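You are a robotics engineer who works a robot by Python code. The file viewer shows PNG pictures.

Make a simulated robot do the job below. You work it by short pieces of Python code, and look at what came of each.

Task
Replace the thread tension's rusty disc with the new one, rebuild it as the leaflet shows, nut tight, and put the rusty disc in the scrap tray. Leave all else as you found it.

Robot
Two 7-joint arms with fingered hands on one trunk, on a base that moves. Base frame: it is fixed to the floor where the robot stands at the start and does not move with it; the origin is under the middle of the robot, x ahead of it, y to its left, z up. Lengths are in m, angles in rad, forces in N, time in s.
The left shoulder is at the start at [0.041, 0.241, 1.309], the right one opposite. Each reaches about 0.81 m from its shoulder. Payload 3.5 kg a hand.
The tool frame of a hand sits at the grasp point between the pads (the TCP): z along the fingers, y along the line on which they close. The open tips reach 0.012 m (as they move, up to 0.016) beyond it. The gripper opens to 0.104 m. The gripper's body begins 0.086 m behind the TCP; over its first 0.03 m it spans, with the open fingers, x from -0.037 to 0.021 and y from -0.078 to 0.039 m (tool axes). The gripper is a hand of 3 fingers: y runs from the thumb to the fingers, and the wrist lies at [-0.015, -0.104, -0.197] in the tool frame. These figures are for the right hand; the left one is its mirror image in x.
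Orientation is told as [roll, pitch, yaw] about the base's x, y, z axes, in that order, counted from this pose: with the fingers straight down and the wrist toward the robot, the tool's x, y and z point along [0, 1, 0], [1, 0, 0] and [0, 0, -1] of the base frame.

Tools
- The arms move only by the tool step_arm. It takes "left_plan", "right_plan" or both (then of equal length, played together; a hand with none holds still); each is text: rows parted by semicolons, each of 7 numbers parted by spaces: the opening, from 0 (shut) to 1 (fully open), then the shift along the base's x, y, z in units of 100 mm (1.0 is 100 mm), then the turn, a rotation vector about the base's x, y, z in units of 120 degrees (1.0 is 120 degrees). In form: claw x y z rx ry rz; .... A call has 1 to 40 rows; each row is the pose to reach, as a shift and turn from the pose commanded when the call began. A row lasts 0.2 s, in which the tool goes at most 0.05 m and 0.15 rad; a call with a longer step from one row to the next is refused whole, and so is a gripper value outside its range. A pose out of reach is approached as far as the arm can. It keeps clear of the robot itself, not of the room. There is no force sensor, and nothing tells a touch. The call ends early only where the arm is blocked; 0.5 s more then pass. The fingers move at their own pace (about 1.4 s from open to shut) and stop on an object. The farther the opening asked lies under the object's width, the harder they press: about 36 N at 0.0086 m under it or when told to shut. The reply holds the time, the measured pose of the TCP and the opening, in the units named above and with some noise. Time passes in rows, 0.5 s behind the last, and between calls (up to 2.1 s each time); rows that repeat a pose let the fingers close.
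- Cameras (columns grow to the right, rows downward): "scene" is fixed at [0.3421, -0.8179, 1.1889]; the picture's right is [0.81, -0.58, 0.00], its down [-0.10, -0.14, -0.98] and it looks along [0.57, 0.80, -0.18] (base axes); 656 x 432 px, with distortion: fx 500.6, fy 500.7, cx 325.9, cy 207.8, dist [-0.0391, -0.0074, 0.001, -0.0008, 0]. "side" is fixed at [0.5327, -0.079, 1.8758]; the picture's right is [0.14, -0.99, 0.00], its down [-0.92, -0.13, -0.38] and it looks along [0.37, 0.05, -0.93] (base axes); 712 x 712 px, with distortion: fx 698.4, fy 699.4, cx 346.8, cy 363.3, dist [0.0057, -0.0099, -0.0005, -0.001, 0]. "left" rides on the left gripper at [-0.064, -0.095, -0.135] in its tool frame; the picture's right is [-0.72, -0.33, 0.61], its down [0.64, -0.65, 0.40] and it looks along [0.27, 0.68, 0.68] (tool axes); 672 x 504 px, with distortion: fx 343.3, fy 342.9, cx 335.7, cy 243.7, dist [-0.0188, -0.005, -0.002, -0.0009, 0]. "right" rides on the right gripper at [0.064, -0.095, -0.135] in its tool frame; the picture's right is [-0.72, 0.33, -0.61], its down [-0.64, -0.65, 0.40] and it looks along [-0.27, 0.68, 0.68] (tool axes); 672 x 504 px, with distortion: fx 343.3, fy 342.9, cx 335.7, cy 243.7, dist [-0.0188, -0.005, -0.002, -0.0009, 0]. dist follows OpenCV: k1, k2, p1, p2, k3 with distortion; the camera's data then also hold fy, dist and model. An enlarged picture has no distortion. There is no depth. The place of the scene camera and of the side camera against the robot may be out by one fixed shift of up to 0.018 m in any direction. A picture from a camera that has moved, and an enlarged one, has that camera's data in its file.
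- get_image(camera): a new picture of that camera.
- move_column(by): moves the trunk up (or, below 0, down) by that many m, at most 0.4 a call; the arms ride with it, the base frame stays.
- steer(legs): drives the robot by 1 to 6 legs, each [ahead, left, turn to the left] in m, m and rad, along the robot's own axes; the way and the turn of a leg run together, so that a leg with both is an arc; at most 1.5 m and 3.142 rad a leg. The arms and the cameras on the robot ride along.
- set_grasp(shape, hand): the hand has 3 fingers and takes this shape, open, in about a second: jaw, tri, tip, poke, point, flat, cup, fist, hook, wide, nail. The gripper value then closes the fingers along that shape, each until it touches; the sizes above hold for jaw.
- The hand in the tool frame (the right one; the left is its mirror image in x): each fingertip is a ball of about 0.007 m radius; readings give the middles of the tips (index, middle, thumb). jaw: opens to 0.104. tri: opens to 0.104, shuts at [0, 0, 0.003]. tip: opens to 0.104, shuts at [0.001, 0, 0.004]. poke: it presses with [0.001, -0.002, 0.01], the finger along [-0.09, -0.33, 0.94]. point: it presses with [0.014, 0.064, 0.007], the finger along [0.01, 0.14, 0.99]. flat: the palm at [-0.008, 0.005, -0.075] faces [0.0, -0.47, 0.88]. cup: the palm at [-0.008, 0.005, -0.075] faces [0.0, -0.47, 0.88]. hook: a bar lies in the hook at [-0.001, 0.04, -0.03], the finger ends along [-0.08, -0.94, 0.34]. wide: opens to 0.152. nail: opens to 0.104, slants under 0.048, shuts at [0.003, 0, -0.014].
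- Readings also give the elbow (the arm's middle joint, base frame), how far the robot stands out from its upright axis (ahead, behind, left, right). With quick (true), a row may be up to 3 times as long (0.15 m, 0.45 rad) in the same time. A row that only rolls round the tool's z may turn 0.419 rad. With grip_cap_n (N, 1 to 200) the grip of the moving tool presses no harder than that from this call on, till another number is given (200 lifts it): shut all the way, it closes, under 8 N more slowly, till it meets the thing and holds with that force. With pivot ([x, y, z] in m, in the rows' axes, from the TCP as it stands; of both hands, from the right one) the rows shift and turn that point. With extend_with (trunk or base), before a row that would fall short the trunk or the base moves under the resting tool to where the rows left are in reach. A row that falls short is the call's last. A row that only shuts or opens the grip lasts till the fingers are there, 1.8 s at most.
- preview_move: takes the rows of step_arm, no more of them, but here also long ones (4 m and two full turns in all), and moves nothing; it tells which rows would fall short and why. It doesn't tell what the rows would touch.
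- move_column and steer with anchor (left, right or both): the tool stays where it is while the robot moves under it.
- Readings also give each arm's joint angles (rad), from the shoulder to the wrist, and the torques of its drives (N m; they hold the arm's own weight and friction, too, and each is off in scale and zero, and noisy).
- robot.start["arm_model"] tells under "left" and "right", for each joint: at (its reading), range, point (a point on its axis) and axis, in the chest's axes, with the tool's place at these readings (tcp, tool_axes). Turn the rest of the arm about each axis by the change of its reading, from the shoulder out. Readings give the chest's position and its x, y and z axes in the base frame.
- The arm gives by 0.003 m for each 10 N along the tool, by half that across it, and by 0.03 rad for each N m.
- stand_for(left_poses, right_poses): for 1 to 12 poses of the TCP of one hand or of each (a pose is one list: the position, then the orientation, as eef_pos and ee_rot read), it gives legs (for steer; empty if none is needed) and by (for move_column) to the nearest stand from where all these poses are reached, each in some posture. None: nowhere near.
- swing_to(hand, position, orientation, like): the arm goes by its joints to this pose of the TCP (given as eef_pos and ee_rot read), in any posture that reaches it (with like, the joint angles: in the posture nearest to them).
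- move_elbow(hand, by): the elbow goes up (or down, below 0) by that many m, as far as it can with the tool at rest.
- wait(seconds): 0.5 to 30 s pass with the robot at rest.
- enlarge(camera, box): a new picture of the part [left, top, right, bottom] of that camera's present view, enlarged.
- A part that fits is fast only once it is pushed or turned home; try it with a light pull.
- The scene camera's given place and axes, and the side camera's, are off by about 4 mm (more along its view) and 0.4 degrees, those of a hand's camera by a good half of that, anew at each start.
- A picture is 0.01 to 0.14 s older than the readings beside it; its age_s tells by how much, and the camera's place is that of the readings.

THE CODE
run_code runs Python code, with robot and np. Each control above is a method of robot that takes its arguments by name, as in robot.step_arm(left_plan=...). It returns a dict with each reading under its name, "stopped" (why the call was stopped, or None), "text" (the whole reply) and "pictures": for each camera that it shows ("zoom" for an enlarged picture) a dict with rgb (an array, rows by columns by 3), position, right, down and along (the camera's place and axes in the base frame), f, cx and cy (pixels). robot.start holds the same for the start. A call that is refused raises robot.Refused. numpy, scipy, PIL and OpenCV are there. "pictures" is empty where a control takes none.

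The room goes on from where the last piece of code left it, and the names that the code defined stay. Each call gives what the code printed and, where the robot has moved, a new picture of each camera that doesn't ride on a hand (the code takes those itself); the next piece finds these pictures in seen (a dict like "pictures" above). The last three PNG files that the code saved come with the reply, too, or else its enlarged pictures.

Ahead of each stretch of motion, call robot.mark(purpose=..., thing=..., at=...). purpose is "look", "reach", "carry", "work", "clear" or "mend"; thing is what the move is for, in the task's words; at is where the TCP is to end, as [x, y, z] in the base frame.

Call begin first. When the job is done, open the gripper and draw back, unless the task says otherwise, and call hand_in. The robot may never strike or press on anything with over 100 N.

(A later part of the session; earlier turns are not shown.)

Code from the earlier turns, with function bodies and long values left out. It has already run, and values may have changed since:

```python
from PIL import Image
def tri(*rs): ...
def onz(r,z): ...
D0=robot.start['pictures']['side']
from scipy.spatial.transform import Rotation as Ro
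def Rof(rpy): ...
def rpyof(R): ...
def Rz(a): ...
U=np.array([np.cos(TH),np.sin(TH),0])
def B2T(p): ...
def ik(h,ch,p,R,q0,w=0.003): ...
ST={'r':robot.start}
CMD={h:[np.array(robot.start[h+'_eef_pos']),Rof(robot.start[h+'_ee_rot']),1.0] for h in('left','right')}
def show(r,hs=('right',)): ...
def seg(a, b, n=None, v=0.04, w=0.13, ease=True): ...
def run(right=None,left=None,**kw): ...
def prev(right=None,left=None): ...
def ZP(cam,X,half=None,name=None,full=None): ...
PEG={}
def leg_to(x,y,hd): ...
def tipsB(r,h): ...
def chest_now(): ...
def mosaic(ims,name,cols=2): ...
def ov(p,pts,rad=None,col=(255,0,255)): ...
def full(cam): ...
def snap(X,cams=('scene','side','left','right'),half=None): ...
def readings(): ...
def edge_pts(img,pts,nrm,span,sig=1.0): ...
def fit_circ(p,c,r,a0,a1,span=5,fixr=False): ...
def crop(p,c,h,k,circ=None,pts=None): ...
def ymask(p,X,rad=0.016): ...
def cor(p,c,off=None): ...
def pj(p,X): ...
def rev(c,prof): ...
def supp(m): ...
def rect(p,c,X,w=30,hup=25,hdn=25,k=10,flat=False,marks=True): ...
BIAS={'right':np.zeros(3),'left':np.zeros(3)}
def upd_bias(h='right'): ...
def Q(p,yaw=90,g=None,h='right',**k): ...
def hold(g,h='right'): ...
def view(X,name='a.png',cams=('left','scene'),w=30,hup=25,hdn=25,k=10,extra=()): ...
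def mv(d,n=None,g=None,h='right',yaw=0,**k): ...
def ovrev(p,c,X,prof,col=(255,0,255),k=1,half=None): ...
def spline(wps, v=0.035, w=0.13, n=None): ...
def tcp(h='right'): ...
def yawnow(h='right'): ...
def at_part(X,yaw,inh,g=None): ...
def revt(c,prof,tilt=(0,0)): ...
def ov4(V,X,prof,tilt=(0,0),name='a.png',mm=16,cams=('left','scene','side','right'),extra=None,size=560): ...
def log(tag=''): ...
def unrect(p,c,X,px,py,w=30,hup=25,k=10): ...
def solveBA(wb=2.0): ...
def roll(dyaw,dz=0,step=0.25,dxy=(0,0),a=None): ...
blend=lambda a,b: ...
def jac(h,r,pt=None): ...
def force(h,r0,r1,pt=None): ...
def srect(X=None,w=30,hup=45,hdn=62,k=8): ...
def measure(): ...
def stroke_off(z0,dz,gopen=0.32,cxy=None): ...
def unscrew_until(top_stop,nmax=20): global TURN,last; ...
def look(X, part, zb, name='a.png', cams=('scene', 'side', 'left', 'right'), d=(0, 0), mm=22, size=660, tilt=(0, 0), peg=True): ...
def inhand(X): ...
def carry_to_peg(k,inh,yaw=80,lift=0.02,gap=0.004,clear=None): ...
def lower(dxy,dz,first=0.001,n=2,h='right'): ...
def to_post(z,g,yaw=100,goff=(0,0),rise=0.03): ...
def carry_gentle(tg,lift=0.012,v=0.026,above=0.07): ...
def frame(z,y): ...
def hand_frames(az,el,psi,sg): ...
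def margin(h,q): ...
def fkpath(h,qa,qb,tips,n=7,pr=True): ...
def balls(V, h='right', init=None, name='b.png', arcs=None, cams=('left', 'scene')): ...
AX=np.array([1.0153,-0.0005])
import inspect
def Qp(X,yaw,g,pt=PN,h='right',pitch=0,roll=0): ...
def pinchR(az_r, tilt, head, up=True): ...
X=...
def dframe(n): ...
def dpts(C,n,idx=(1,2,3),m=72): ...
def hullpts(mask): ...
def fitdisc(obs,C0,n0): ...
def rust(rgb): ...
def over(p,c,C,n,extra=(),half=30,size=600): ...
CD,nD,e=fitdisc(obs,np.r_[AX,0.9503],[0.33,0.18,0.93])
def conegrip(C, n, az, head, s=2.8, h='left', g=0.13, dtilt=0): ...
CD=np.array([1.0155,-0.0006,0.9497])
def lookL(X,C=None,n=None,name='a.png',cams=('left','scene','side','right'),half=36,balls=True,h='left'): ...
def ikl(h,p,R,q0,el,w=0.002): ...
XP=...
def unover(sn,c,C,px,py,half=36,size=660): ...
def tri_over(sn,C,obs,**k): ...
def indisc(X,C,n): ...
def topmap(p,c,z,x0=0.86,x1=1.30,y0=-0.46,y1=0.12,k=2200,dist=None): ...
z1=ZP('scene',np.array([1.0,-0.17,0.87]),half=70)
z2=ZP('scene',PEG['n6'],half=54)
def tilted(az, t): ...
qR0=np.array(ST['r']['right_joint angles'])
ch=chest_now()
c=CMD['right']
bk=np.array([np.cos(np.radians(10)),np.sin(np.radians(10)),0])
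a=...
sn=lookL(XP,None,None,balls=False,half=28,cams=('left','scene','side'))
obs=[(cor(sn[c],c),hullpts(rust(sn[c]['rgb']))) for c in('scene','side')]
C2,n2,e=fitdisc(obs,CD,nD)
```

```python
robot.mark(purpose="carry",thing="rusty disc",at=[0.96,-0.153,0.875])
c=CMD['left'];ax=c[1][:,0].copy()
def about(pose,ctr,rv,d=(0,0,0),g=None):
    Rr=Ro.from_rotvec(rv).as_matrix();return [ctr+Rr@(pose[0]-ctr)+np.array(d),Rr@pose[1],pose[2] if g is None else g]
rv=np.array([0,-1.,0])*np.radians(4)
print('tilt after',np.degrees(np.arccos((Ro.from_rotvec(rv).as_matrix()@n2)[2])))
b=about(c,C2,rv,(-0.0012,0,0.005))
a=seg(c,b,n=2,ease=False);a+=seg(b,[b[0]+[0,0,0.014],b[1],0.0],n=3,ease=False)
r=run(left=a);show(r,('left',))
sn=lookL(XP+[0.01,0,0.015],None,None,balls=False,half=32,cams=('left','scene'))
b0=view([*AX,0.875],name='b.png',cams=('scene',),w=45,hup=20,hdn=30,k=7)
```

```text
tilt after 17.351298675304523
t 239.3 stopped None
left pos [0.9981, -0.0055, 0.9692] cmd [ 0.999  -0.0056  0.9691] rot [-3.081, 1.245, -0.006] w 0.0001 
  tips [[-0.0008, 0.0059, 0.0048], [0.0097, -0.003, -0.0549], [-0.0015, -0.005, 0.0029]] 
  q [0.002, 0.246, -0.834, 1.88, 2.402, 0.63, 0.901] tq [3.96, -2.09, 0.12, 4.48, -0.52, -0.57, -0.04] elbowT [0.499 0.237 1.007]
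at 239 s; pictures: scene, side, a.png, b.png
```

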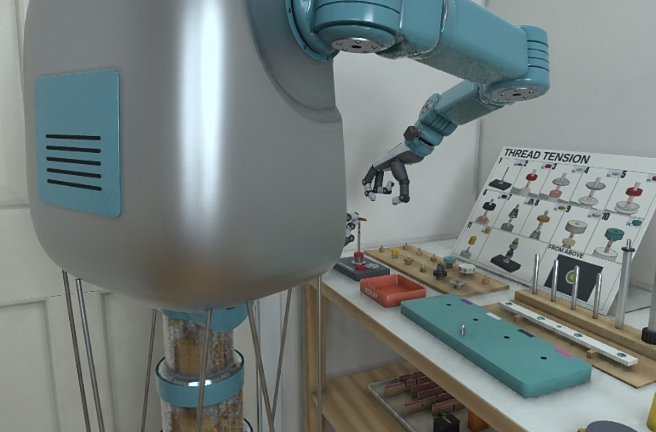

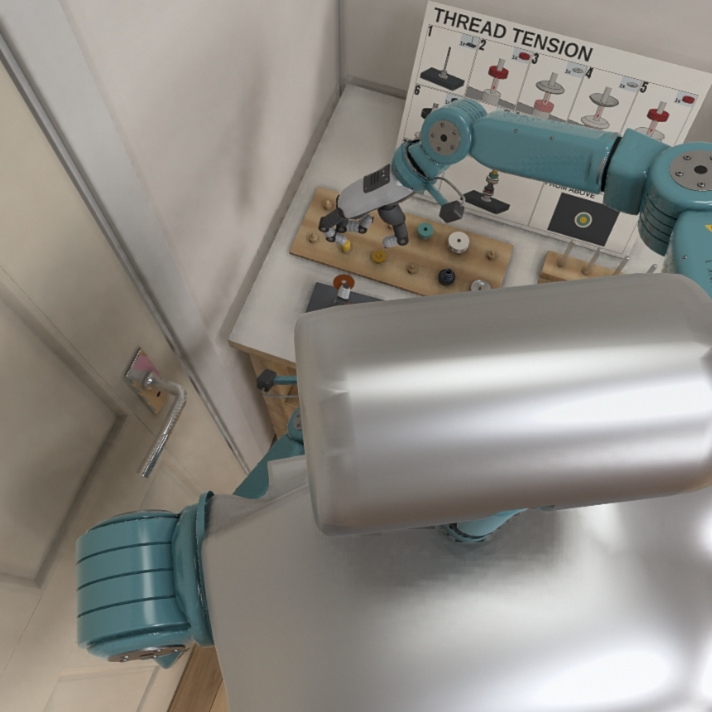

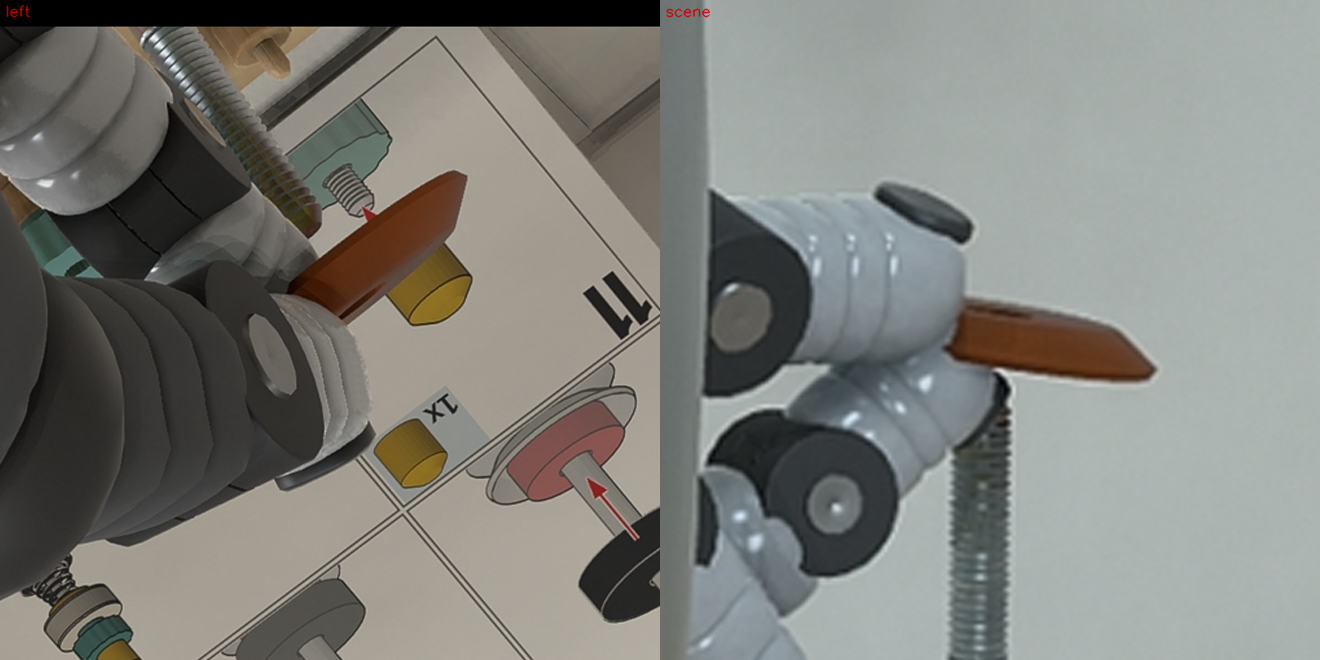

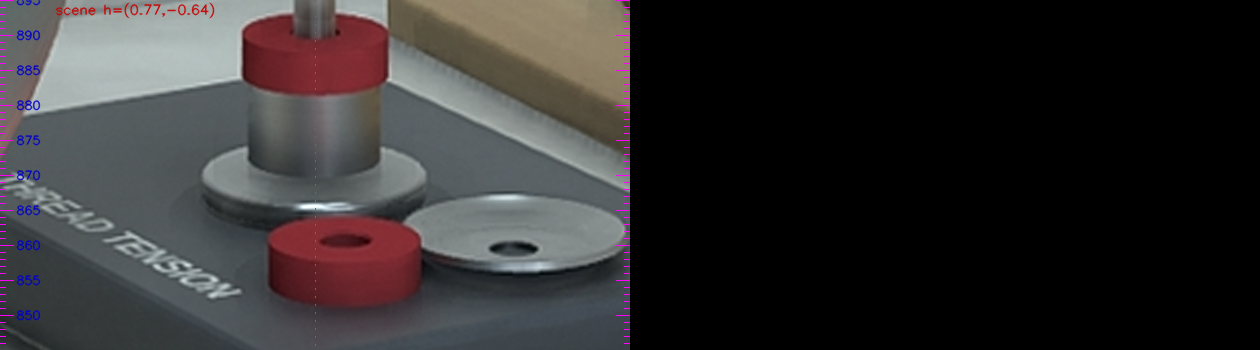

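```python
sn=lookL(XP+[0.01,0,0.015],None,None,balls=False,half=32,cams=('left','scene','side','right'))
obs=[(cor(sn[c],c),hullpts(rust(sn[c]['rgb']))) for c in('scene','side','left')]
C3,n3,e=fitdisc(obs,C2+[0,0,0.019],[0.2,0,0.97]);print(C3,n3,e,'tilt',np.degrees(np.arccos(n3[2])),'high az',np.degrees(np.arctan2(-n3[1],-n3[0]))%360)
mosaic([over(sn[c],c,C3,n3,[],28,660) for c in('left','scene','side','right')],'a.png',2)
RL=Rof(ST['r']['left_ee_rot']);inC=RL.T@(C3-tcp('left'));inN=RL.T@n3;print('in hand',inC*1000,inN)
# right: to the new disc
ch=chest_now();qR0=np.array(ST['r']['right_joint angles'])
Gp,Xp,ncp=conegrip(np.r_[PEG['n6'][:2],0.868],-tilted(245,17),245,65,h='right')
PRER=[Gp[0]+[-0.012,-0.026,0.06],Gp[1],1.0]
tipsR=[np.array(t) for t in([0.0,0.056,0.004],[0,-0.06,0.002])]
for q0 in([0.6,0.9,-1.2,1.5,0.1,0.5,0.7],[0.1,0.55,-0.3,1.5,2.0,-0.7,-1.6]):
    q,e,pts=ik('right',ch,PRER[0],PRER[1],np.array(q0));print(q.round(2),e);fkpath('right',qR0,q,tipsR,n=6)
```

```text
[ 1.0182 -0.0006  0.9662] [ 0.2031 -0.0114  0.9791] 0.09103395790694009 tilt 11.738162449696844 high az 176.79835844078428
in hand [-6.0967  9.308  17.742 ] [-0.0205 -0.8626  0.5056]
[ 0.34  1.18 -0.98  1.74  0.32  0.36  0.59] 8.934183149963534e-05
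0.0 elb [ 1.054 -0.163  1.259] wr [1.122 0.099 1.188] cam [1.034 0.083 1.141] tips [1.028 0.239 0.993] [1.061 0.128 0.995]
0.2 elb [ 1.048 -0.217  1.206] wr [1.125 0.039 1.126] cam [1.039 0.056 1.075] tips [1.088 0.222 0.948] [1.086 0.106 0.936]
0.4 elb [ 1.027 -0.276  1.17 ] wr [ 1.12  -0.03   1.075] cam [1.044 0.015 1.025] tips [1.141 0.18  0.926] [1.112 0.071 0.897]
0.6 elb [ 0.999 -0.335  1.153] wr [ 1.107 -0.103  1.04 ] cam [ 1.043 -0.04   0.993] tips [1.171 0.12  0.928] [1.13  0.023 0.88 ]
0.8 elb [ 0.968 -0.389  1.157] wr [ 1.089 -0.175  1.023] cam [ 1.03  -0.105  0.979] tips [1.164 0.06  0.947] [ 1.126 -0.03   0.884]
1.0 elb [ 0.943 -0.434  1.18 ] wr [ 1.069 -0.239  1.024] cam [ 1.003 -0.175  0.982] tips [1.113 0.009 0.969] [ 1.092 -0.08   0.897]
[-0.11  0.75 -0.13  1.74  2.03 -0.6  -1.45] 4.273030577953981e-05
0.0 elb [ 1.054 -0.163  1.259] wr [1.122 0.099 1.188] cam [1.034 0.083 1.141] tips [1.028 0.239 0.993] [1.061 0.128 0.995]
0.2 elb [ 1.037 -0.196  1.183] wr [1.104 0.071 1.134] cam [1.009 0.064 1.101] tips [0.978 0.251 1.   ] [1.009 0.144 0.968]
0.4 elb [ 1.002 -0.242  1.123] wr [1.098 0.019 1.089] cam [1.    0.029 1.066] tips [0.983 0.237 1.011] [0.999 0.137 0.954]
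0.6 elb [ 0.956 -0.295  1.085] wr [ 1.094 -0.054  1.051] cam [ 1.    -0.023  1.031] tips [1.024 0.19  1.007] [1.021 0.098 0.936]
0.8 elb [ 0.904 -0.352  1.071] wr [ 1.085 -0.144  1.027] cam [ 1.003 -0.092  1.   ] tips [1.073 0.11  0.987] [1.058 0.023 0.912]
1.0 elb [ 0.853 -0.408  1.083] wr [ 1.069 -0.239  1.024] cam [ 1.003 -0.175  0.982] tips [1.113 0.009 0.969] [ 1.092 -0.08   0.897]
at 239 s; pictures: a.png
```

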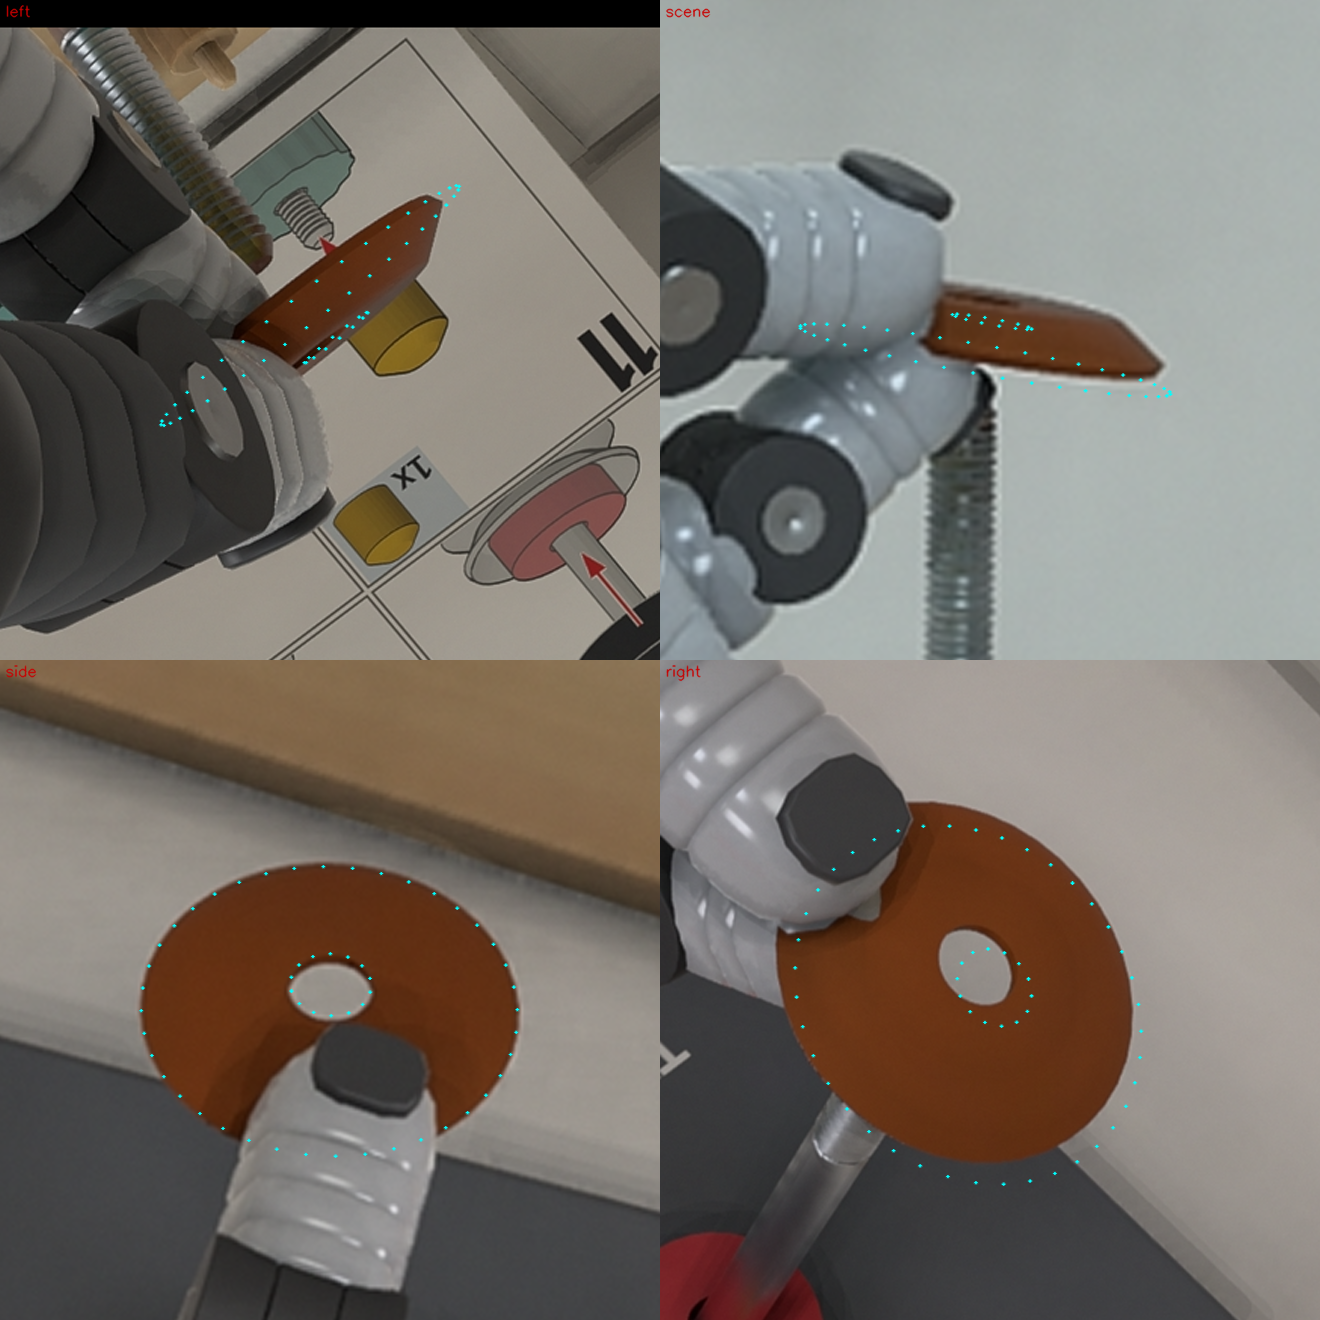

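```python
robot.mark(purpose="reach",thing="new disc",at=Gp[0].round(4).tolist())
r=robot.set_grasp(shape='tip',hand='right');ST['r']=r;CMD['right'][2]=1.0;assert not r['stopped']
PRER=[Gp[0]+[-0.012,-0.026,0.05]+BIAS['right'],Gp[1],0.14]
c=CMD['right']
pr=spline([c,[np.array([1.075,-0.16,0.995]),Ro.from_rotvec(Ro.from_matrix(Gp[1]@c[1].T).as_rotvec()*0.6).as_matrix()@c[1],0.3],PRER],v=0.04)
for x in pr: x[2]=0.14
cl=CMD['left'];pl=seg(cl,[cl[0]+[-0.034,-0.008,0.006],cl[1],0.0],n=3)
pl=[cl]*(len(pr)-len(pl))+pl
t=prev(right=pr,left=pl);print(len(pr),t[:500])
TRAY=np.array([0.969,-0.157])
RT=Rof(np.radians([0,-20,-40]));inC=np.array([-0.006,0.0075,0.0175])
REL=[np.r_[TRAY+[0.003,-0.002]-(RT@inC)[:2],0.878],RT,0.0];ABV=[REL[0]+[0,0,0.06],RT,0.0]
if 'every row is in reach' in t:
    r=run(right=pr,left=pl);show(r,('right','left'))
    qL0=np.array(ST['r']['left_joint angles'])
    for q0,el in(([0.2,0.1,-0.9,1.8,0.3,-0.5,0.3],0.2),([0.2,0.1,-0.9,1.8,1.5,0.5,-1.0],0.2),([0.3,0.2,-1.0,1.8,2.4,0.6,-1.8],0.23)):
        qp,e,pts=ikl('left',ABV[0],ABV[1],np.array(q0),el);print(qp.round(2),e)
        o=fkpath('left',qL0,qp,[inC,np.array([0,0.04,-0.04])],n=7)
```

```text
9 every row is in reach
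left fingertips at the last pose, as now bent (base frame): [[0.97, -0.013, 0.972], [0.912, -0.019, 0.96], [0.966, -0.013, 0.982]]
right fingertips at the last pose, as now bent (base frame): [[1.093, -0.212, 0.959], [1.068, -0.286, 0.961], [1.054, -0.292, 0.888]]
t 243.4 stopped None
right pos [1.0729, -0.254, 0.9276] cmd [ 1.0744 -0.2523  0.9276] rot [0.003, -0.681, 1.135] w 0.0148 
  tips [[0.0017, 0.0137, 0.0041], [-0.0087, -0.0027, -0.0471], [0.0016, -0.0154, 0.0034]] 
  q [-0.005, 0.963, -0.445, 1.709, 2.578, -0.422, -1.847] tq [6.07, 8.75, 4.14, 3.83, 0.48, -0.1, 0.04] elbowT [ 0.893 -0.428  1.122]
left pos [0.9663, -0.0147, 0.9757] cmd [ 0.965  -0.0136  0.9751] rot [-3.082, 1.245, -0.006] w 0.0001 
  tips [[-0.0021, 0.0037, 0.0042], [0.0087, -0.003, -0.0533], [-0.0016, -0.0063, 0.0029]] 
  q [-0.093, 0.269, -0.848, 1.976, 2.339, 0.654, 0.901] tq [2.97, -1.91, -0.19, 4.63, -0.46, -0.47, -0.15] elbowT [0.47  0.229 1.009]
[ 0.16  0.01 -0.73  1.89  0.34 -1.   -0.29] 3.0356854187362673e-05
0.0 elb [0.471 0.23  1.011] wr [0.733 0.131 1.011] cam [0.784 0.218 1.024] tips [0.967 0.186 0.975] [0.924 0.174 0.925]
0.17 elb [0.488 0.225 1.008] wr [0.752 0.133 1.021] cam [0.807 0.191 1.084] tips [0.991 0.137 1.068] [0.965 0.159 1.011]
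0.33 elb [0.506 0.22  1.006] wr [0.771 0.135 1.033] cam [0.812 0.143 1.125] tips [0.988 0.065 1.116] [0.98  0.116 1.075]
0.5 elb [0.523 0.216 1.005] wr [0.789 0.137 1.045] cam [0.81  0.089 1.132] tips [ 0.978 -0.003  1.109] [0.982 0.063 1.1  ]
0.67 elb [0.541 0.211 1.005] wr [0.806 0.138 1.058] cam [0.81  0.05  1.108] tips [ 0.973 -0.038  1.056] [0.983 0.021 1.085]
0.83 elb [0.559 0.206 1.007] wr [0.822 0.139 1.072] cam [0.816 0.039 1.068] tips [ 0.978 -0.025  0.984] [0.989 0.009 1.04 ]
1.0 elb [0.576 0.202 1.009] wr [0.838 0.14  1.088] cam [0.826 0.056 1.032] tips [0.984 0.036 0.924] [0.997 0.036 0.989]
[ 1.72 -0.08 -2.52  1.88  2.81  0.8  -0.77] 0.004834117943350306
0.0 elb [0.471 0.23  1.011] wr [0.733 0.131 1.011] cam [0.784 0.218 1.024] tips [0.967 0.186 0.975] [0.924 0.174 0.925]
0.17 elb [0.554 0.252 1.012] wr [0.776 0.087 1.056] cam [0.846 0.145 1.099] tips [1.018 0.066 1.063] [0.984 0.082 1.008]
0.33 elb [0.633 0.274 1.037] wr [0.791 0.049 1.087] cam [0.862 0.064 1.159] tips [ 1.011 -0.05   1.117] [ 0.997 -0.006  1.069]
0.5 elb [0.702 0.293 1.084] wr [0.792 0.029 1.097] cam [ 0.842 -0.009  1.176] tips [ 0.972 -0.134  1.11 ] [ 0.98  -0.073  1.087]
0.67 elb [0.755 0.306 1.149] wr [0.794 0.036 1.088] cam [ 0.813 -0.046  1.145] tips [ 0.937 -0.157  1.048] [ 0.961 -0.096  1.061]
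0.83 elb [0.79  0.31  1.227] wr [0.809 0.075 1.076] cam [ 0.802 -0.025  1.082] tips [ 0.939 -0.099  0.967] [ 0.963 -0.06   1.015]
1.0 elb [0.804 0.305 1.312] wr [0.838 0.145 1.084] cam [0.826 0.061 1.03 ] tips [0.985 0.036 0.924] [0.997 0.037 0.989]
[ 1.72 -0.08 -2.52  1.88  2.81  0.8  -0.77] 0.004793773932463299
0.0 elb [0.471 0.23  1.011] wr [0.733 0.131 1.011] cam [0.784 0.218 1.024] tips [0.967 0.186 0.975] [0.924 0.174 0.925]
0.17 elb [0.554 0.252 1.012] wr [0.776 0.087 1.056] cam [0.846 0.145 1.099] tips [1.018 0.066 1.063] [0.984 0.083 1.008]
0.33 elb [0.633 0.274 1.037] wr [0.791 0.049 1.087] cam [0.862 0.064 1.159] tips [ 1.011 -0.05   1.117] [ 0.997 -0.006  1.069]
0.5 elb [0.702 0.293 1.084] wr [0.792 0.029 1.097] cam [ 0.842 -0.009  1.176] tips [ 0.972 -0.134  1.11 ] [ 0.98  -0.073  1.087]
0.67 elb [0.755 0.306 1.149] wr [0.794 0.036 1.088] cam [ 0.813 -0.046  1.145] tips [ 0.937 -0.157  1.048] [ 0.961 -0.096  1.061]
0.83 elb [0.79  0.31  1.227] wr [0.808 0.075 1.076] cam [ 0.802 -0.025  1.082] tips [ 0.939 -0.099  0.967] [ 0.963 -0.06   1.015]
1.0 elb [0.804 0.305 1.312] wr [0.838 0.145 1.084] cam [0.826 0.061 1.03 ] tips [0.985 0.037 0.924] [0.996 0.037 0.989]
at 243 s; pictures: scene, side
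```

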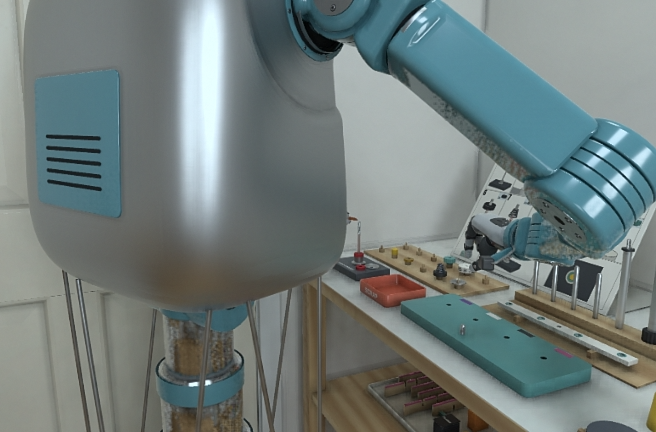

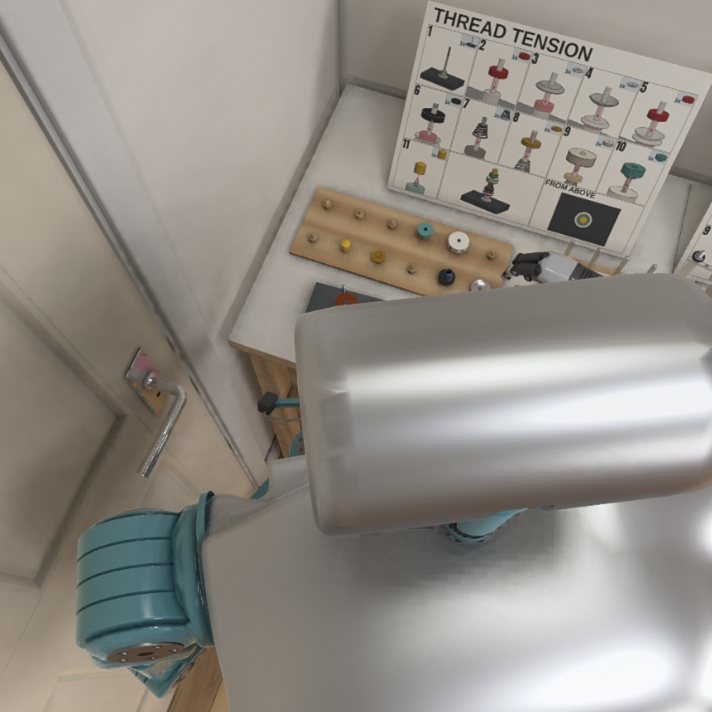

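```python
robot.mark(purpose="carry",thing="rusty disc",at=REL[0].round(4).tolist())
qp,e,pts=ikl('left',ABV[0],ABV[1],np.array([0.2,0.1,-0.9,1.8,0.3,-0.5,0.3]),0.2)
r=robot.swing_to(hand='left',position=ABV[0].tolist(),orientation=rpyof(ABV[1]).tolist(),like=qp.tolist());ST['r']=r
CMD['left']=[ABV[0].copy(),ABV[1].copy(),0.0];show(r,('left',));assert not r['stopped']
X=tcp('left')+Rof(r['left_ee_rot'])@inC
sn=lookL(X,None,None,balls=False,half=50,cams=('left','scene'))
obs=[(cor(sn[c],c),hullpts(rust(sn[c]['rgb']))) for c in('scene',)]
print(X)
```

```text
Traceback (most recent call last):
  File "code119", line 4, in <module>
    r=robot.swing_to(hand='left',position=ABV[0].tolist(),orientation=rpyof(ABV[1]).tolist(),like=qp.tolist());ST['r']=r
Refused: it found no way there; nothing moved
at 243 s; pictures: scene, side
```

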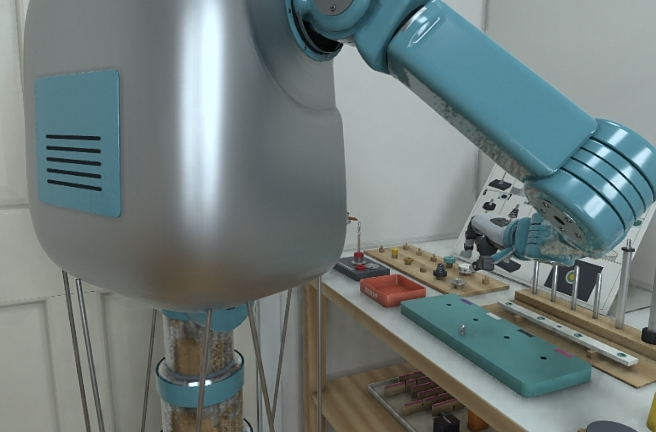

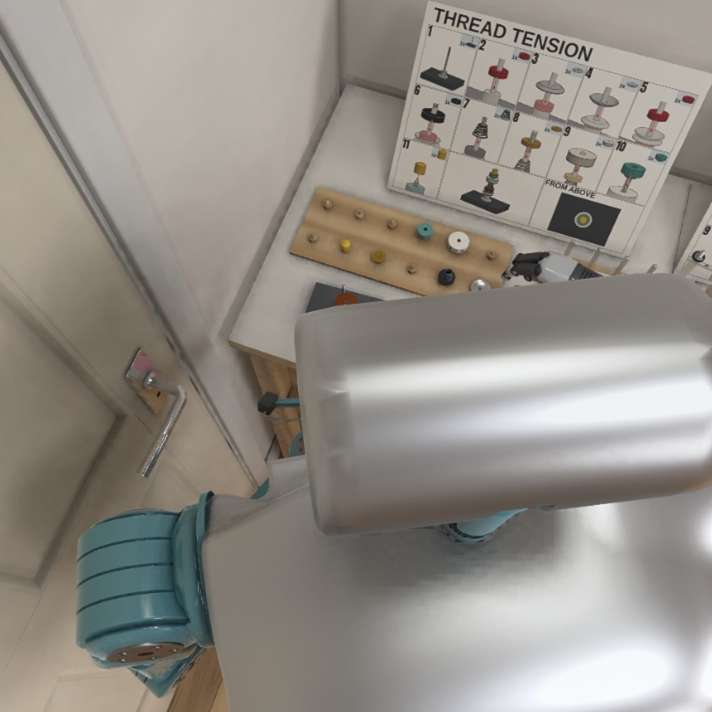

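```python
qL0=np.array(ST['r']['left_joint angles'])
ok=False
for head,pit,el in((-40,-45,0.22),(-48,-50,0.24),(-32,-55,0.2)):
    RA=Rof(np.radians([0,pit,head]));ABV=[REL[0]+[-0.008,0.008,0.06],RA,0.0]
    qp,e,pts=ikl('left',ABV[0],ABV[1],np.array([0.1,0.1,-0.8,1.9,0.3,-0.5,-0.2]),el);print(qp.round(2),e)
    o=fkpath('left',qL0,qp,[inC,np.array([0,0.04,-0.04])],n=7)
    dpost=np.linalg.norm(o[:,3:,:2]-B2T(np.r_[AX,0])[:2],axis=2);print('post',dpost.min(0))
    try:
        r=robot.swing_to(hand='left',position=ABV[0].tolist(),orientation=rpyof(ABV[1]).tolist(),like=qp.tolist());ST['r']=r;ok=True;break
    except robot.Refused as ex: print('refused',ex)
if ok:
    CMD['left']=[ABV[0].copy(),ABV[1].copy(),0.0];show(r,('left',));assert not r['stopped']
    X=tcp('left')+Rof(r['left_ee_rot'])@inC
    sn=lookL(X,None,None,balls=False,half=45,cams=('left','scene'))
    RT=Rof(np.radians([0,-22,head]));REL=[np.r_[TRAY+[0.003,-0.002]-(RT@inC)[:2],0.878],RT,0.0]
    print(prev(left=seg(CMD['left'],REL))[:500])
```

```text
[ 0.    0.17 -0.7   1.82  1.   -0.38 -0.91] 0.00014636155576021974
0.0 elb [0.471 0.23  1.011] wr [0.733 0.131 1.011] cam [0.784 0.218 1.024] tips [0.967 0.186 0.975] [0.924 0.174 0.925]
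0.17 elb [0.478 0.228 1.01 ] wr [0.743 0.137 1.009] cam [0.8   0.198 1.066] tips [0.984 0.159 1.025] [0.949 0.179 0.972]
0.33 elb [0.485 0.227 1.009] wr [0.752 0.144 1.008] cam [0.806 0.16  1.092] tips [0.989 0.119 1.052] [0.964 0.167 1.014]
0.5 elb [0.491 0.226 1.008] wr [0.761 0.15  1.007] cam [0.804 0.115 1.091] tips [0.988 0.077 1.051] [0.972 0.14  1.041]
0.67 elb [0.498 0.225 1.007] wr [0.769 0.156 1.005] cam [0.799 0.079 1.064] tips [0.985 0.045 1.025] [0.973 0.106 1.048]
0.83 elb [0.505 0.224 1.007] wr [0.778 0.163 1.005] cam [0.795 0.064 1.018] tips [0.981 0.032 0.982] [0.971 0.074 1.031]
1.0 elb [0.511 0.222 1.006] wr [0.786 0.169 1.004] cam [0.793 0.076 0.966] tips [0.979 0.04  0.931] [0.966 0.054 0.995]
post [0.0316 0.0455]
refused it found no way there; nothing moved
[ 0.07  0.19 -0.67  1.71  1.57 -0.48 -1.42] 0.00020317003825742522
0.0 elb [0.471 0.23  1.011] wr [0.733 0.131 1.011] cam [0.784 0.218 1.024] tips [0.967 0.186 0.975] [0.924 0.174 0.925]
0.17 elb [0.48  0.231 1.01 ] wr [0.745 0.141 1.006] cam [0.807 0.199 1.061] tips [0.988 0.155 1.012] [0.951 0.177 0.961]
0.33 elb [0.489 0.232 1.009] wr [0.757 0.152 1.   ] cam [0.816 0.164 1.081] tips [0.996 0.117 1.029] [0.97  0.167 0.994]
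0.5 elb [0.498 0.234 1.008] wr [0.768 0.163 0.996] cam [0.815 0.124 1.077] tips [0.995 0.08  1.025] [0.98  0.144 1.018]
0.67 elb [0.507 0.235 1.008] wr [0.779 0.174 0.992] cam [0.807 0.094 1.048] tips [0.99  0.052 1.003] [0.982 0.114 1.027]
0.83 elb [0.515 0.237 1.008] wr [0.79  0.185 0.988] cam [0.799 0.085 1.002] tips [0.983 0.039 0.97 ] [0.975 0.082 1.019]
1.0 elb [0.524 0.238 1.008] wr [0.8   0.196 0.985] cam [0.796 0.101 0.952] tips [0.977 0.038 0.933] [0.962 0.057 0.994]
post [0.0316 0.0419]
refused it found no way there; nothing moved
[-0.02  0.2  -0.8   1.73 -0.55  0.1   0.62] 0.0006128913275813205
0.0 elb [0.471 0.23  1.011] wr [0.733 0.131 1.011] cam [0.784 0.218 1.024] tips [0.967 0.186 0.975] [0.924 0.174 0.925]
0.17 elb [0.476 0.229 1.01 ] wr [0.739 0.133 1.003] cam [0.786 0.2   1.064] tips [0.975 0.18  1.036] [0.942 0.197 0.981]
0.33 elb [0.48  0.228 1.01 ] wr [0.744 0.136 0.995] cam [0.783 0.16  1.086] tips [0.974 0.142 1.074] [0.949 0.186 1.031]
0.5 elb [0.485 0.227 1.009] wr [0.749 0.138 0.988] cam [0.779 0.112 1.081] tips [0.971 0.09  1.076] [0.951 0.151 1.059]
0.67 elb [0.489 0.226 1.008] wr [0.754 0.14  0.98 ] cam [0.778 0.069 1.048] tips [0.969 0.046 1.044] [0.95  0.108 1.059]
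0.83 elb [0.494 0.225 1.008] wr [0.759 0.143 0.973] cam [0.781 0.047 0.996] tips [0.973 0.028 0.99 ] [0.952 0.073 1.034]
1.0 elb [0.499 0.224 1.007] wr [0.764 0.145 0.965] cam [0.789 0.052 0.937] tips [0.982 0.042 0.934] [0.957 0.057 0.994]
post [0.0287 0.0484]
refused it found no way there; nothing moved
at 243 s; pictures: scene, side
```

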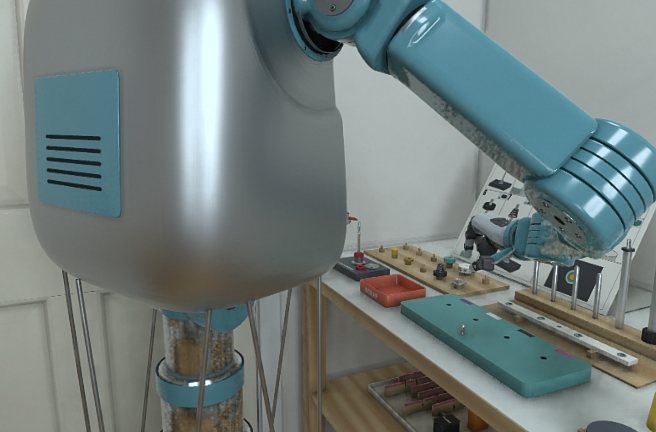

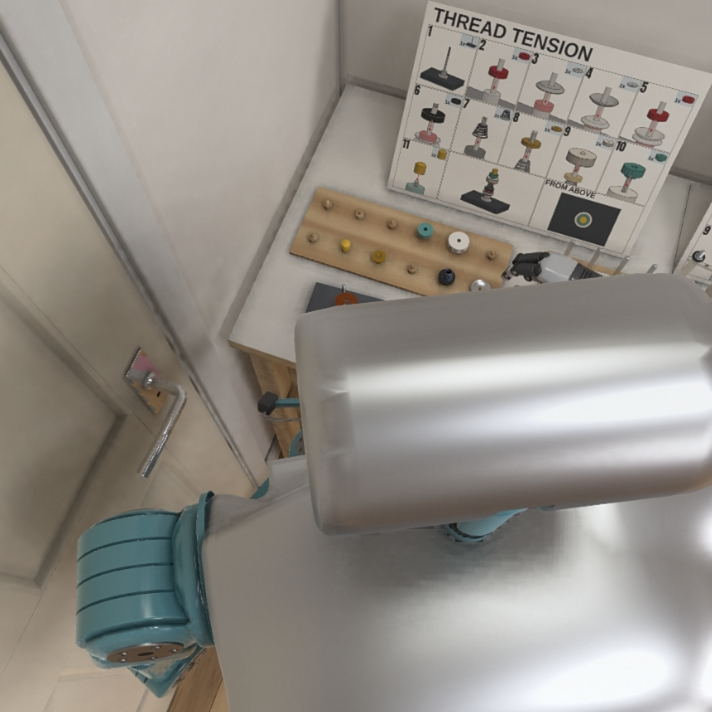

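```python
def rollpath(a,b,sg,h,vias=(),n=None,w=0.14,v=0.04):
    # from a to b, rolling about the hand's own long axis in the sense sg; positions by a spline through vias
    ax=np.array([0,0.467,0.884]);da,db=a[1]@ax,b[1]@ax
    cr=np.cross(da,db);sw=cr/max(np.linalg.norm(cr),1e-9)*np.arccos(np.clip(da@db,-1,1))
    tw=Ro.from_matrix((Ro.from_rotvec(sw).as_matrix()@a[1]).T@b[1]).as_rotvec()@ax
    if tw*sg<0: tw+=sg*2*np.pi
    if n is None: n=int(np.ceil(np.hypot(tw,np.linalg.norm(sw))/w))+1
    inc=np.ones(n);inc[0]=inc[-1]=0.5;s=np.cumsum(inc)/inc.sum()
    pos=spline([[a[0],a[1],a[2]]]+[[np.array(p),a[1],a[2]] for p in vias]+[[b[0],a[1],b[2]]],n=n)
    return [[p[0],Ro.from_rotvec(sw*t).as_matrix()@a[1]@Ro.from_rotvec(ax*tw*t).as_matrix(),p[2]] for p,t in zip(pos,s)]
for head in(-35,-45):
    RT=Rof(np.radians([0,-24,head]));REL=[np.r_[TRAY+[0.003,-0.002]-(RT@inC)[:2],0.878],RT,0.0];ABV=[REL[0]+[0,0,0.03],RT,0.0]
    for sg in(-1,1):
        path=rollpath(CMD['left'],ABV,sg,'left',vias=[[0.975,-0.08,0.975],[0.962,-0.145,0.95]])
        print(head,sg,len(path),prev(left=path+seg(ABV,REL,n=2))[:400].replace('\n',' | '))
```

```text
-35 -1 23 left hand would fall short: row 14, 15, 16, 17, 18, 19, 20, 21, 22, 23, 24, 25 (row 14: joint 5, 7 at its end (1 is at the shoulder); short by 0.004 m and 0.07 rad; another posture of the arm reaches the last pose; with extend_with the robot looks for a place from which the rows are in reach) | left fingertips at the last pose, as now bent (base frame): [[0.967, -0.151, 0.876], [0.949, -0.124, 0.926
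-35 1 26 left hand would fall short: row 24, 25, 26, 27, 28 (row 24: the arm would meet the robot's body; short by 0.001 m and 1.047 rad; another posture of the arm reaches the last pose; with extend_with the robot looks for a place from which the rows are in reach) | left fingertips at the last pose, as now bent (base frame): [[0.967, -0.151, 0.876], [0.949, -0.124, 0.926], [0.959, -0.144, 0.872]]
-45 -1 23 left hand would fall short: row 13, 14, 15, 16, 17, 18, 19, 20, 21, 22, 23, 24, 25 (row 13: joint 5, 7 at its end (1 is at the shoulder); short by 0.005 m and 0.07 rad; another posture of the arm reaches the last pose; with extend_with the robot looks for a place from which the rows are in reach) | left fingertips at the last pose, as now bent (base frame): [[0.969, -0.15, 0.876], [0.955, -0.121, 0.
-45 1 27 left hand would fall short: row 25, 26, 27, 28, 29 (row 25: the arm would meet the robot's body; short by 0.001 m and 1.431 rad; another posture of the arm reaches the last pose; with extend_with the robot looks for a place from which the rows are in reach) | left fingertips at the last pose, as now bent (base frame): [[0.969, -0.15, 0.876], [0.955, -0.121, 0.926], [0.962, -0.142, 0.872]]
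at 243 s; pictures: scene, side
```

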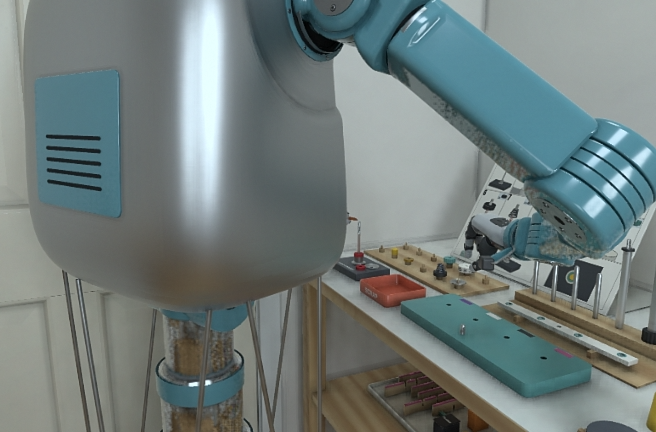

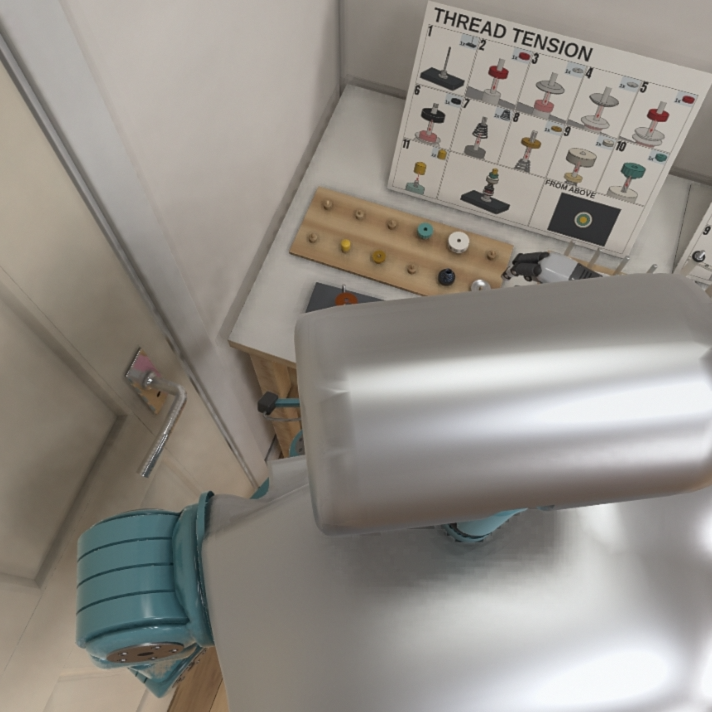

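```python
AXH=np.array([0,0.467,0.884])
def handR(head,el,roll):
    # long axis at heading/elevation (down positive); roll 0 = palm down
    R0=Rof(np.radians([0,-(90-el-27.8),head]));return R0@Ro.from_rotvec(AXH*np.radians(roll)).as_matrix()
def body(h,w=0.004):
    s=1 if h=='right' else -1;o=w/2
    B=[([0,7+o*1e3,4],7),([0,17+o*1e3,-10],7.5),([0,25+o*1e3,-33],8),([0,26,-58],9),([-9*s,27,-33],8),([-9*s,6,-33],8),([0,-8-o*1e3,3],8),([0,-19-o*1e3,-14],8.5),([4*s,-29-o*700,-48],10),([8*s,-33,-72],15),
       ([-25*s,25,-85],12),([10*s,25,-85],12),([-25*s,-20,-105],13),([10*s,-20,-105],13),([-25*s,-60,-130],14),([10*s,-60,-130],14),([64*s,-95,-135],24),([-15*s,-104,-197],45)]
    return np.array([b[0] for b in B])/1000,np.array([b[1] for b in B])/1000
def box_d(X,c,half,yaw,top):
    v=Rz(-np.radians(yaw))[:2,:2]@(X[:2]-c);d=np.maximum(abs(v)-half,0);return np.hypot(np.linalg.norm(d),max(X[2]-top,0))
def clear(pose,h,w=0.004):
    B,rad=body(h,w);out=[]
    for b,rr in zip(B,rad):
        X=pose[0]+pose[1]@b;v=Rz(np.radians(11.5))[:2,:2]@(X[:2]-TRAY);m=abs(v)-[0.043,0.048]
        dw=np.hypot(abs(m.max()) if m.max()<0 else np.linalg.norm(np.maximum(m,0)),max(X[2]-0.876,0))-0.002
        ds=[dw,box_d(X,np.array([1.012,0.0]),np.array([0.043,0.06]),-11,0.873),np.hypot(np.linalg.norm(X[:2]-AX),max(X[2]-0.961,0))-0.004,np.hypot(max(0.905-X@U,0),X[2]-0.853)]
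        out.append(min(ds)-rr)
    return min(out),int(np.argmin(out))
c=CMD['left'];print('roll now',[ (ro,np.degrees(np.linalg.norm(Ro.from_matrix(handR(-4,9,ro).T@c[1]).as_rotvec())).round()) for ro in(180,-180)])
inN=np.array([-0.02,-0.86,0.51]);cands=[]
for head in(-20,-30,-40,-50):
  for el in(28,36,44):
    for ro in(-110,-90,-70,-50):
        R=handR(head,el,ro);n=R@inN;low=dpts(R@inC,n,(2,))[:,2].min()
        pose=[np.r_[TRAY+[0.004,-0.006]-(R@inC)[:2],0.8545-low],R,0.0];cl=clear(pose,'left',0.02)
        if cl[0]<0.003: continue
        ab=[pose[0]+[0,0,0.03],R,0.0]
        path=rollpath(c,ab,1,'left',vias=[[0.975,-0.08,0.97],[0.962,-0.145,0.94]])+seg(ab,pose,n=2)
        t=prev(left=path);okk='every row is in reach' in t
        q,e,pts=ikl('left',pose[0],R,np.array([0.1,0.2,-0.8,1.85,2.4,0.7,-0.7]),0.22)
        print(head,el,ro,len(path),'clear %.3f'%cl[0],cl[1],'disc incl %.0f'%np.degrees(np.arccos(abs(n[2]))),okk,q.round(2),pts[1].round(2),'' if okk else t[27:110])
        if okk: cands.append((head,el,ro,pose,path))
```

```text
roll now [(180, np.float64(1.0)), (-180, np.float64(1.0))]
-20 44 -70 19 clear 0.007 7 disc incl 75 True [ 0.19  0.1  -1.09  1.75  2.75  1.04 -1.3 ] [0.57 0.22 1.01] 
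-30 44 -70 20 clear 0.006 7 disc incl 75 False [ 0.12  0.09 -0.99  1.75  2.81  0.9  -1.54] [0.55 0.21 1.01]  row 16, 17, 18, 19, 20 (row 16: joint 5 at its end (1 is at the shoulder); short b
-40 44 -70 20 clear 0.006 7 disc incl 75 False [ 1.43 -0.01 -2.52  1.7   2.81  0.84  0.24] [0.79 0.32 1.22]  row 13, 14, 15, 16, 17, 18, 19, 20 (row 13: joint 5 at its end (1 is at the should
-50 44 -70 21 clear 0.007 7 disc incl 75 False [ 1.49 -0.01 -2.52  1.67  2.81  0.66  0.18] [0.79 0.32 1.24]  row 11, 12, 13, 14, 15, 16, 17, 18, 19, 20, 21 (row 11: joint 5 at its end (1 is a
-50 44 -50 24 clear 0.003 7 disc incl 61 False [ 1.52 -0.03 -2.52  1.66  2.79  0.65 -0.12] [0.79 0.31 1.25]  row 13, 14, 15, 16, 17, 18, 19, 20, 21, 22 (row 13: joint 5 at its end (1 is at th
at 243 s; pictures: scene, side
```

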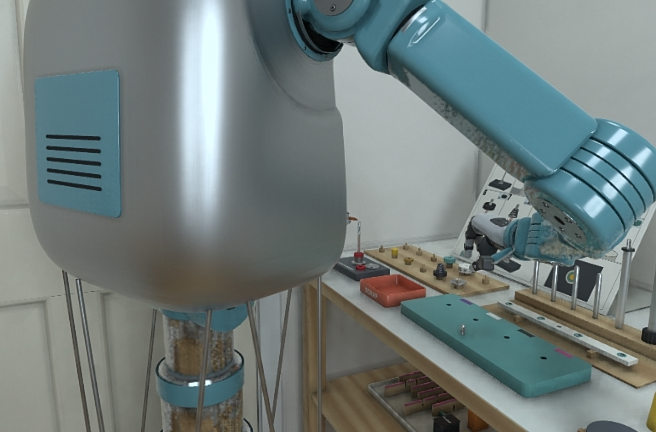

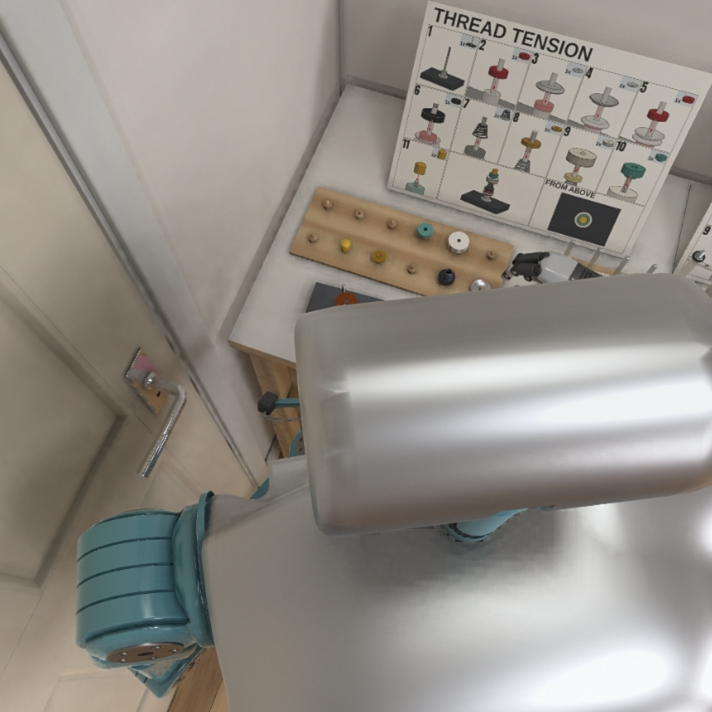

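```python
cands=[]
for head in(-8,-14,-20,-27):
  for el in(38,44,50):
    for ro in(-150,-130,-110,-90,-70,-55):
        R=handR(head,el,ro);n=R@inN;low=dpts(R@inC,n,(2,))[:,2].min()
        off=np.array([np.cos(np.radians(head)),np.sin(np.radians(head))])*0.012
        pose=[np.r_[TRAY+off-(R@inC)[:2],0.8555-low],R,0.0];cl=clear(pose,'left',0.014)
        if cl[0]<0.004: continue
        q,e,pts=ikl('left',pose[0],R,np.array([0.1,0.2,-0.8,1.85,2.4,0.7,-0.7]),0.22)
        if q[4]>2.72 or e>5e-4: continue
        ab=[pose[0]+[0,0,0.03],R,0.0]
        path=rollpath(c,ab,1,'left',vias=[[0.975,-0.08,0.97],[0.968,-0.15,0.94]])+seg(ab,pose,n=2)
        t=prev(left=path);okk='every row is in reach' in t
        print(head,el,ro,len(path),'clear %.3f'%cl[0],cl[1],'disc n_z %.2f'%n[2],okk,q.round(2),pts[1:].round(2).tolist(),'' if okk else t[27:130])
        if okk: cands.append((head,el,ro,pose,path))
```

```text
-8 38 -70 18 clear 0.007 4 disc n_z -0.28 True [ 0.23  0.08 -1.25  1.67  2.48  1.14 -0.88] [[0.58, 0.22, 1.01], [0.79, 0.03, 1.0]] 
-8 38 -55 20 clear 0.005 7 disc n_z -0.47 True [ 0.23  0.08 -1.22  1.67  2.46  1.09 -1.15] [[0.58, 0.22, 1.01], [0.79, 0.04, 1.0]] 
-8 44 -70 18 clear 0.009 4 disc n_z -0.27 True [ 0.28  0.05 -1.23  1.69  2.62  1.24 -0.98] [[0.59, 0.22, 1.01], [0.8, 0.04, 1.02]] 
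-8 44 -55 20 clear 0.009 7 disc n_z -0.43 True [ 0.27  0.06 -1.21  1.7   2.61  1.19 -1.25] [[0.59, 0.22, 1.01], [0.81, 0.04, 1.02]] 
-14 38 -70 18 clear 0.006 4 disc n_z -0.28 True [ 0.19  0.1  -1.15  1.7   2.54  1.   -1.05] [[0.56, 0.22, 1.01], [0.79, 0.05, 1.0]] 
-14 38 -55 20 clear 0.004 7 disc n_z -0.47 True [ 0.18  0.1  -1.14  1.7   2.53  0.96 -1.31] [[0.56, 0.22, 1.01], [0.79, 0.06, 1.0]] 
-14 44 -70 18 clear 0.009 4 disc n_z -0.27 True [ 0.23  0.08 -1.15  1.72  2.68  1.13 -1.14] [[0.58, 0.22, 1.01], [0.81, 0.05, 1.02]] 
-14 44 -55 20 clear 0.009 7 disc n_z -0.43 True [ 0.23  0.08 -1.13  1.72  2.67  1.08 -1.41] [[0.58, 0.22, 1.01], [0.81, 0.06, 1.02]] 
-20 38 -70 18 clear 0.006 4 disc n_z -0.28 True [ 0.15  0.12 -1.07  1.72  2.64  0.89 -1.22] [[0.55, 0.22, 1.01], [0.79, 0.07, 1.0]]
at 243 s; pictures: scene, side
```

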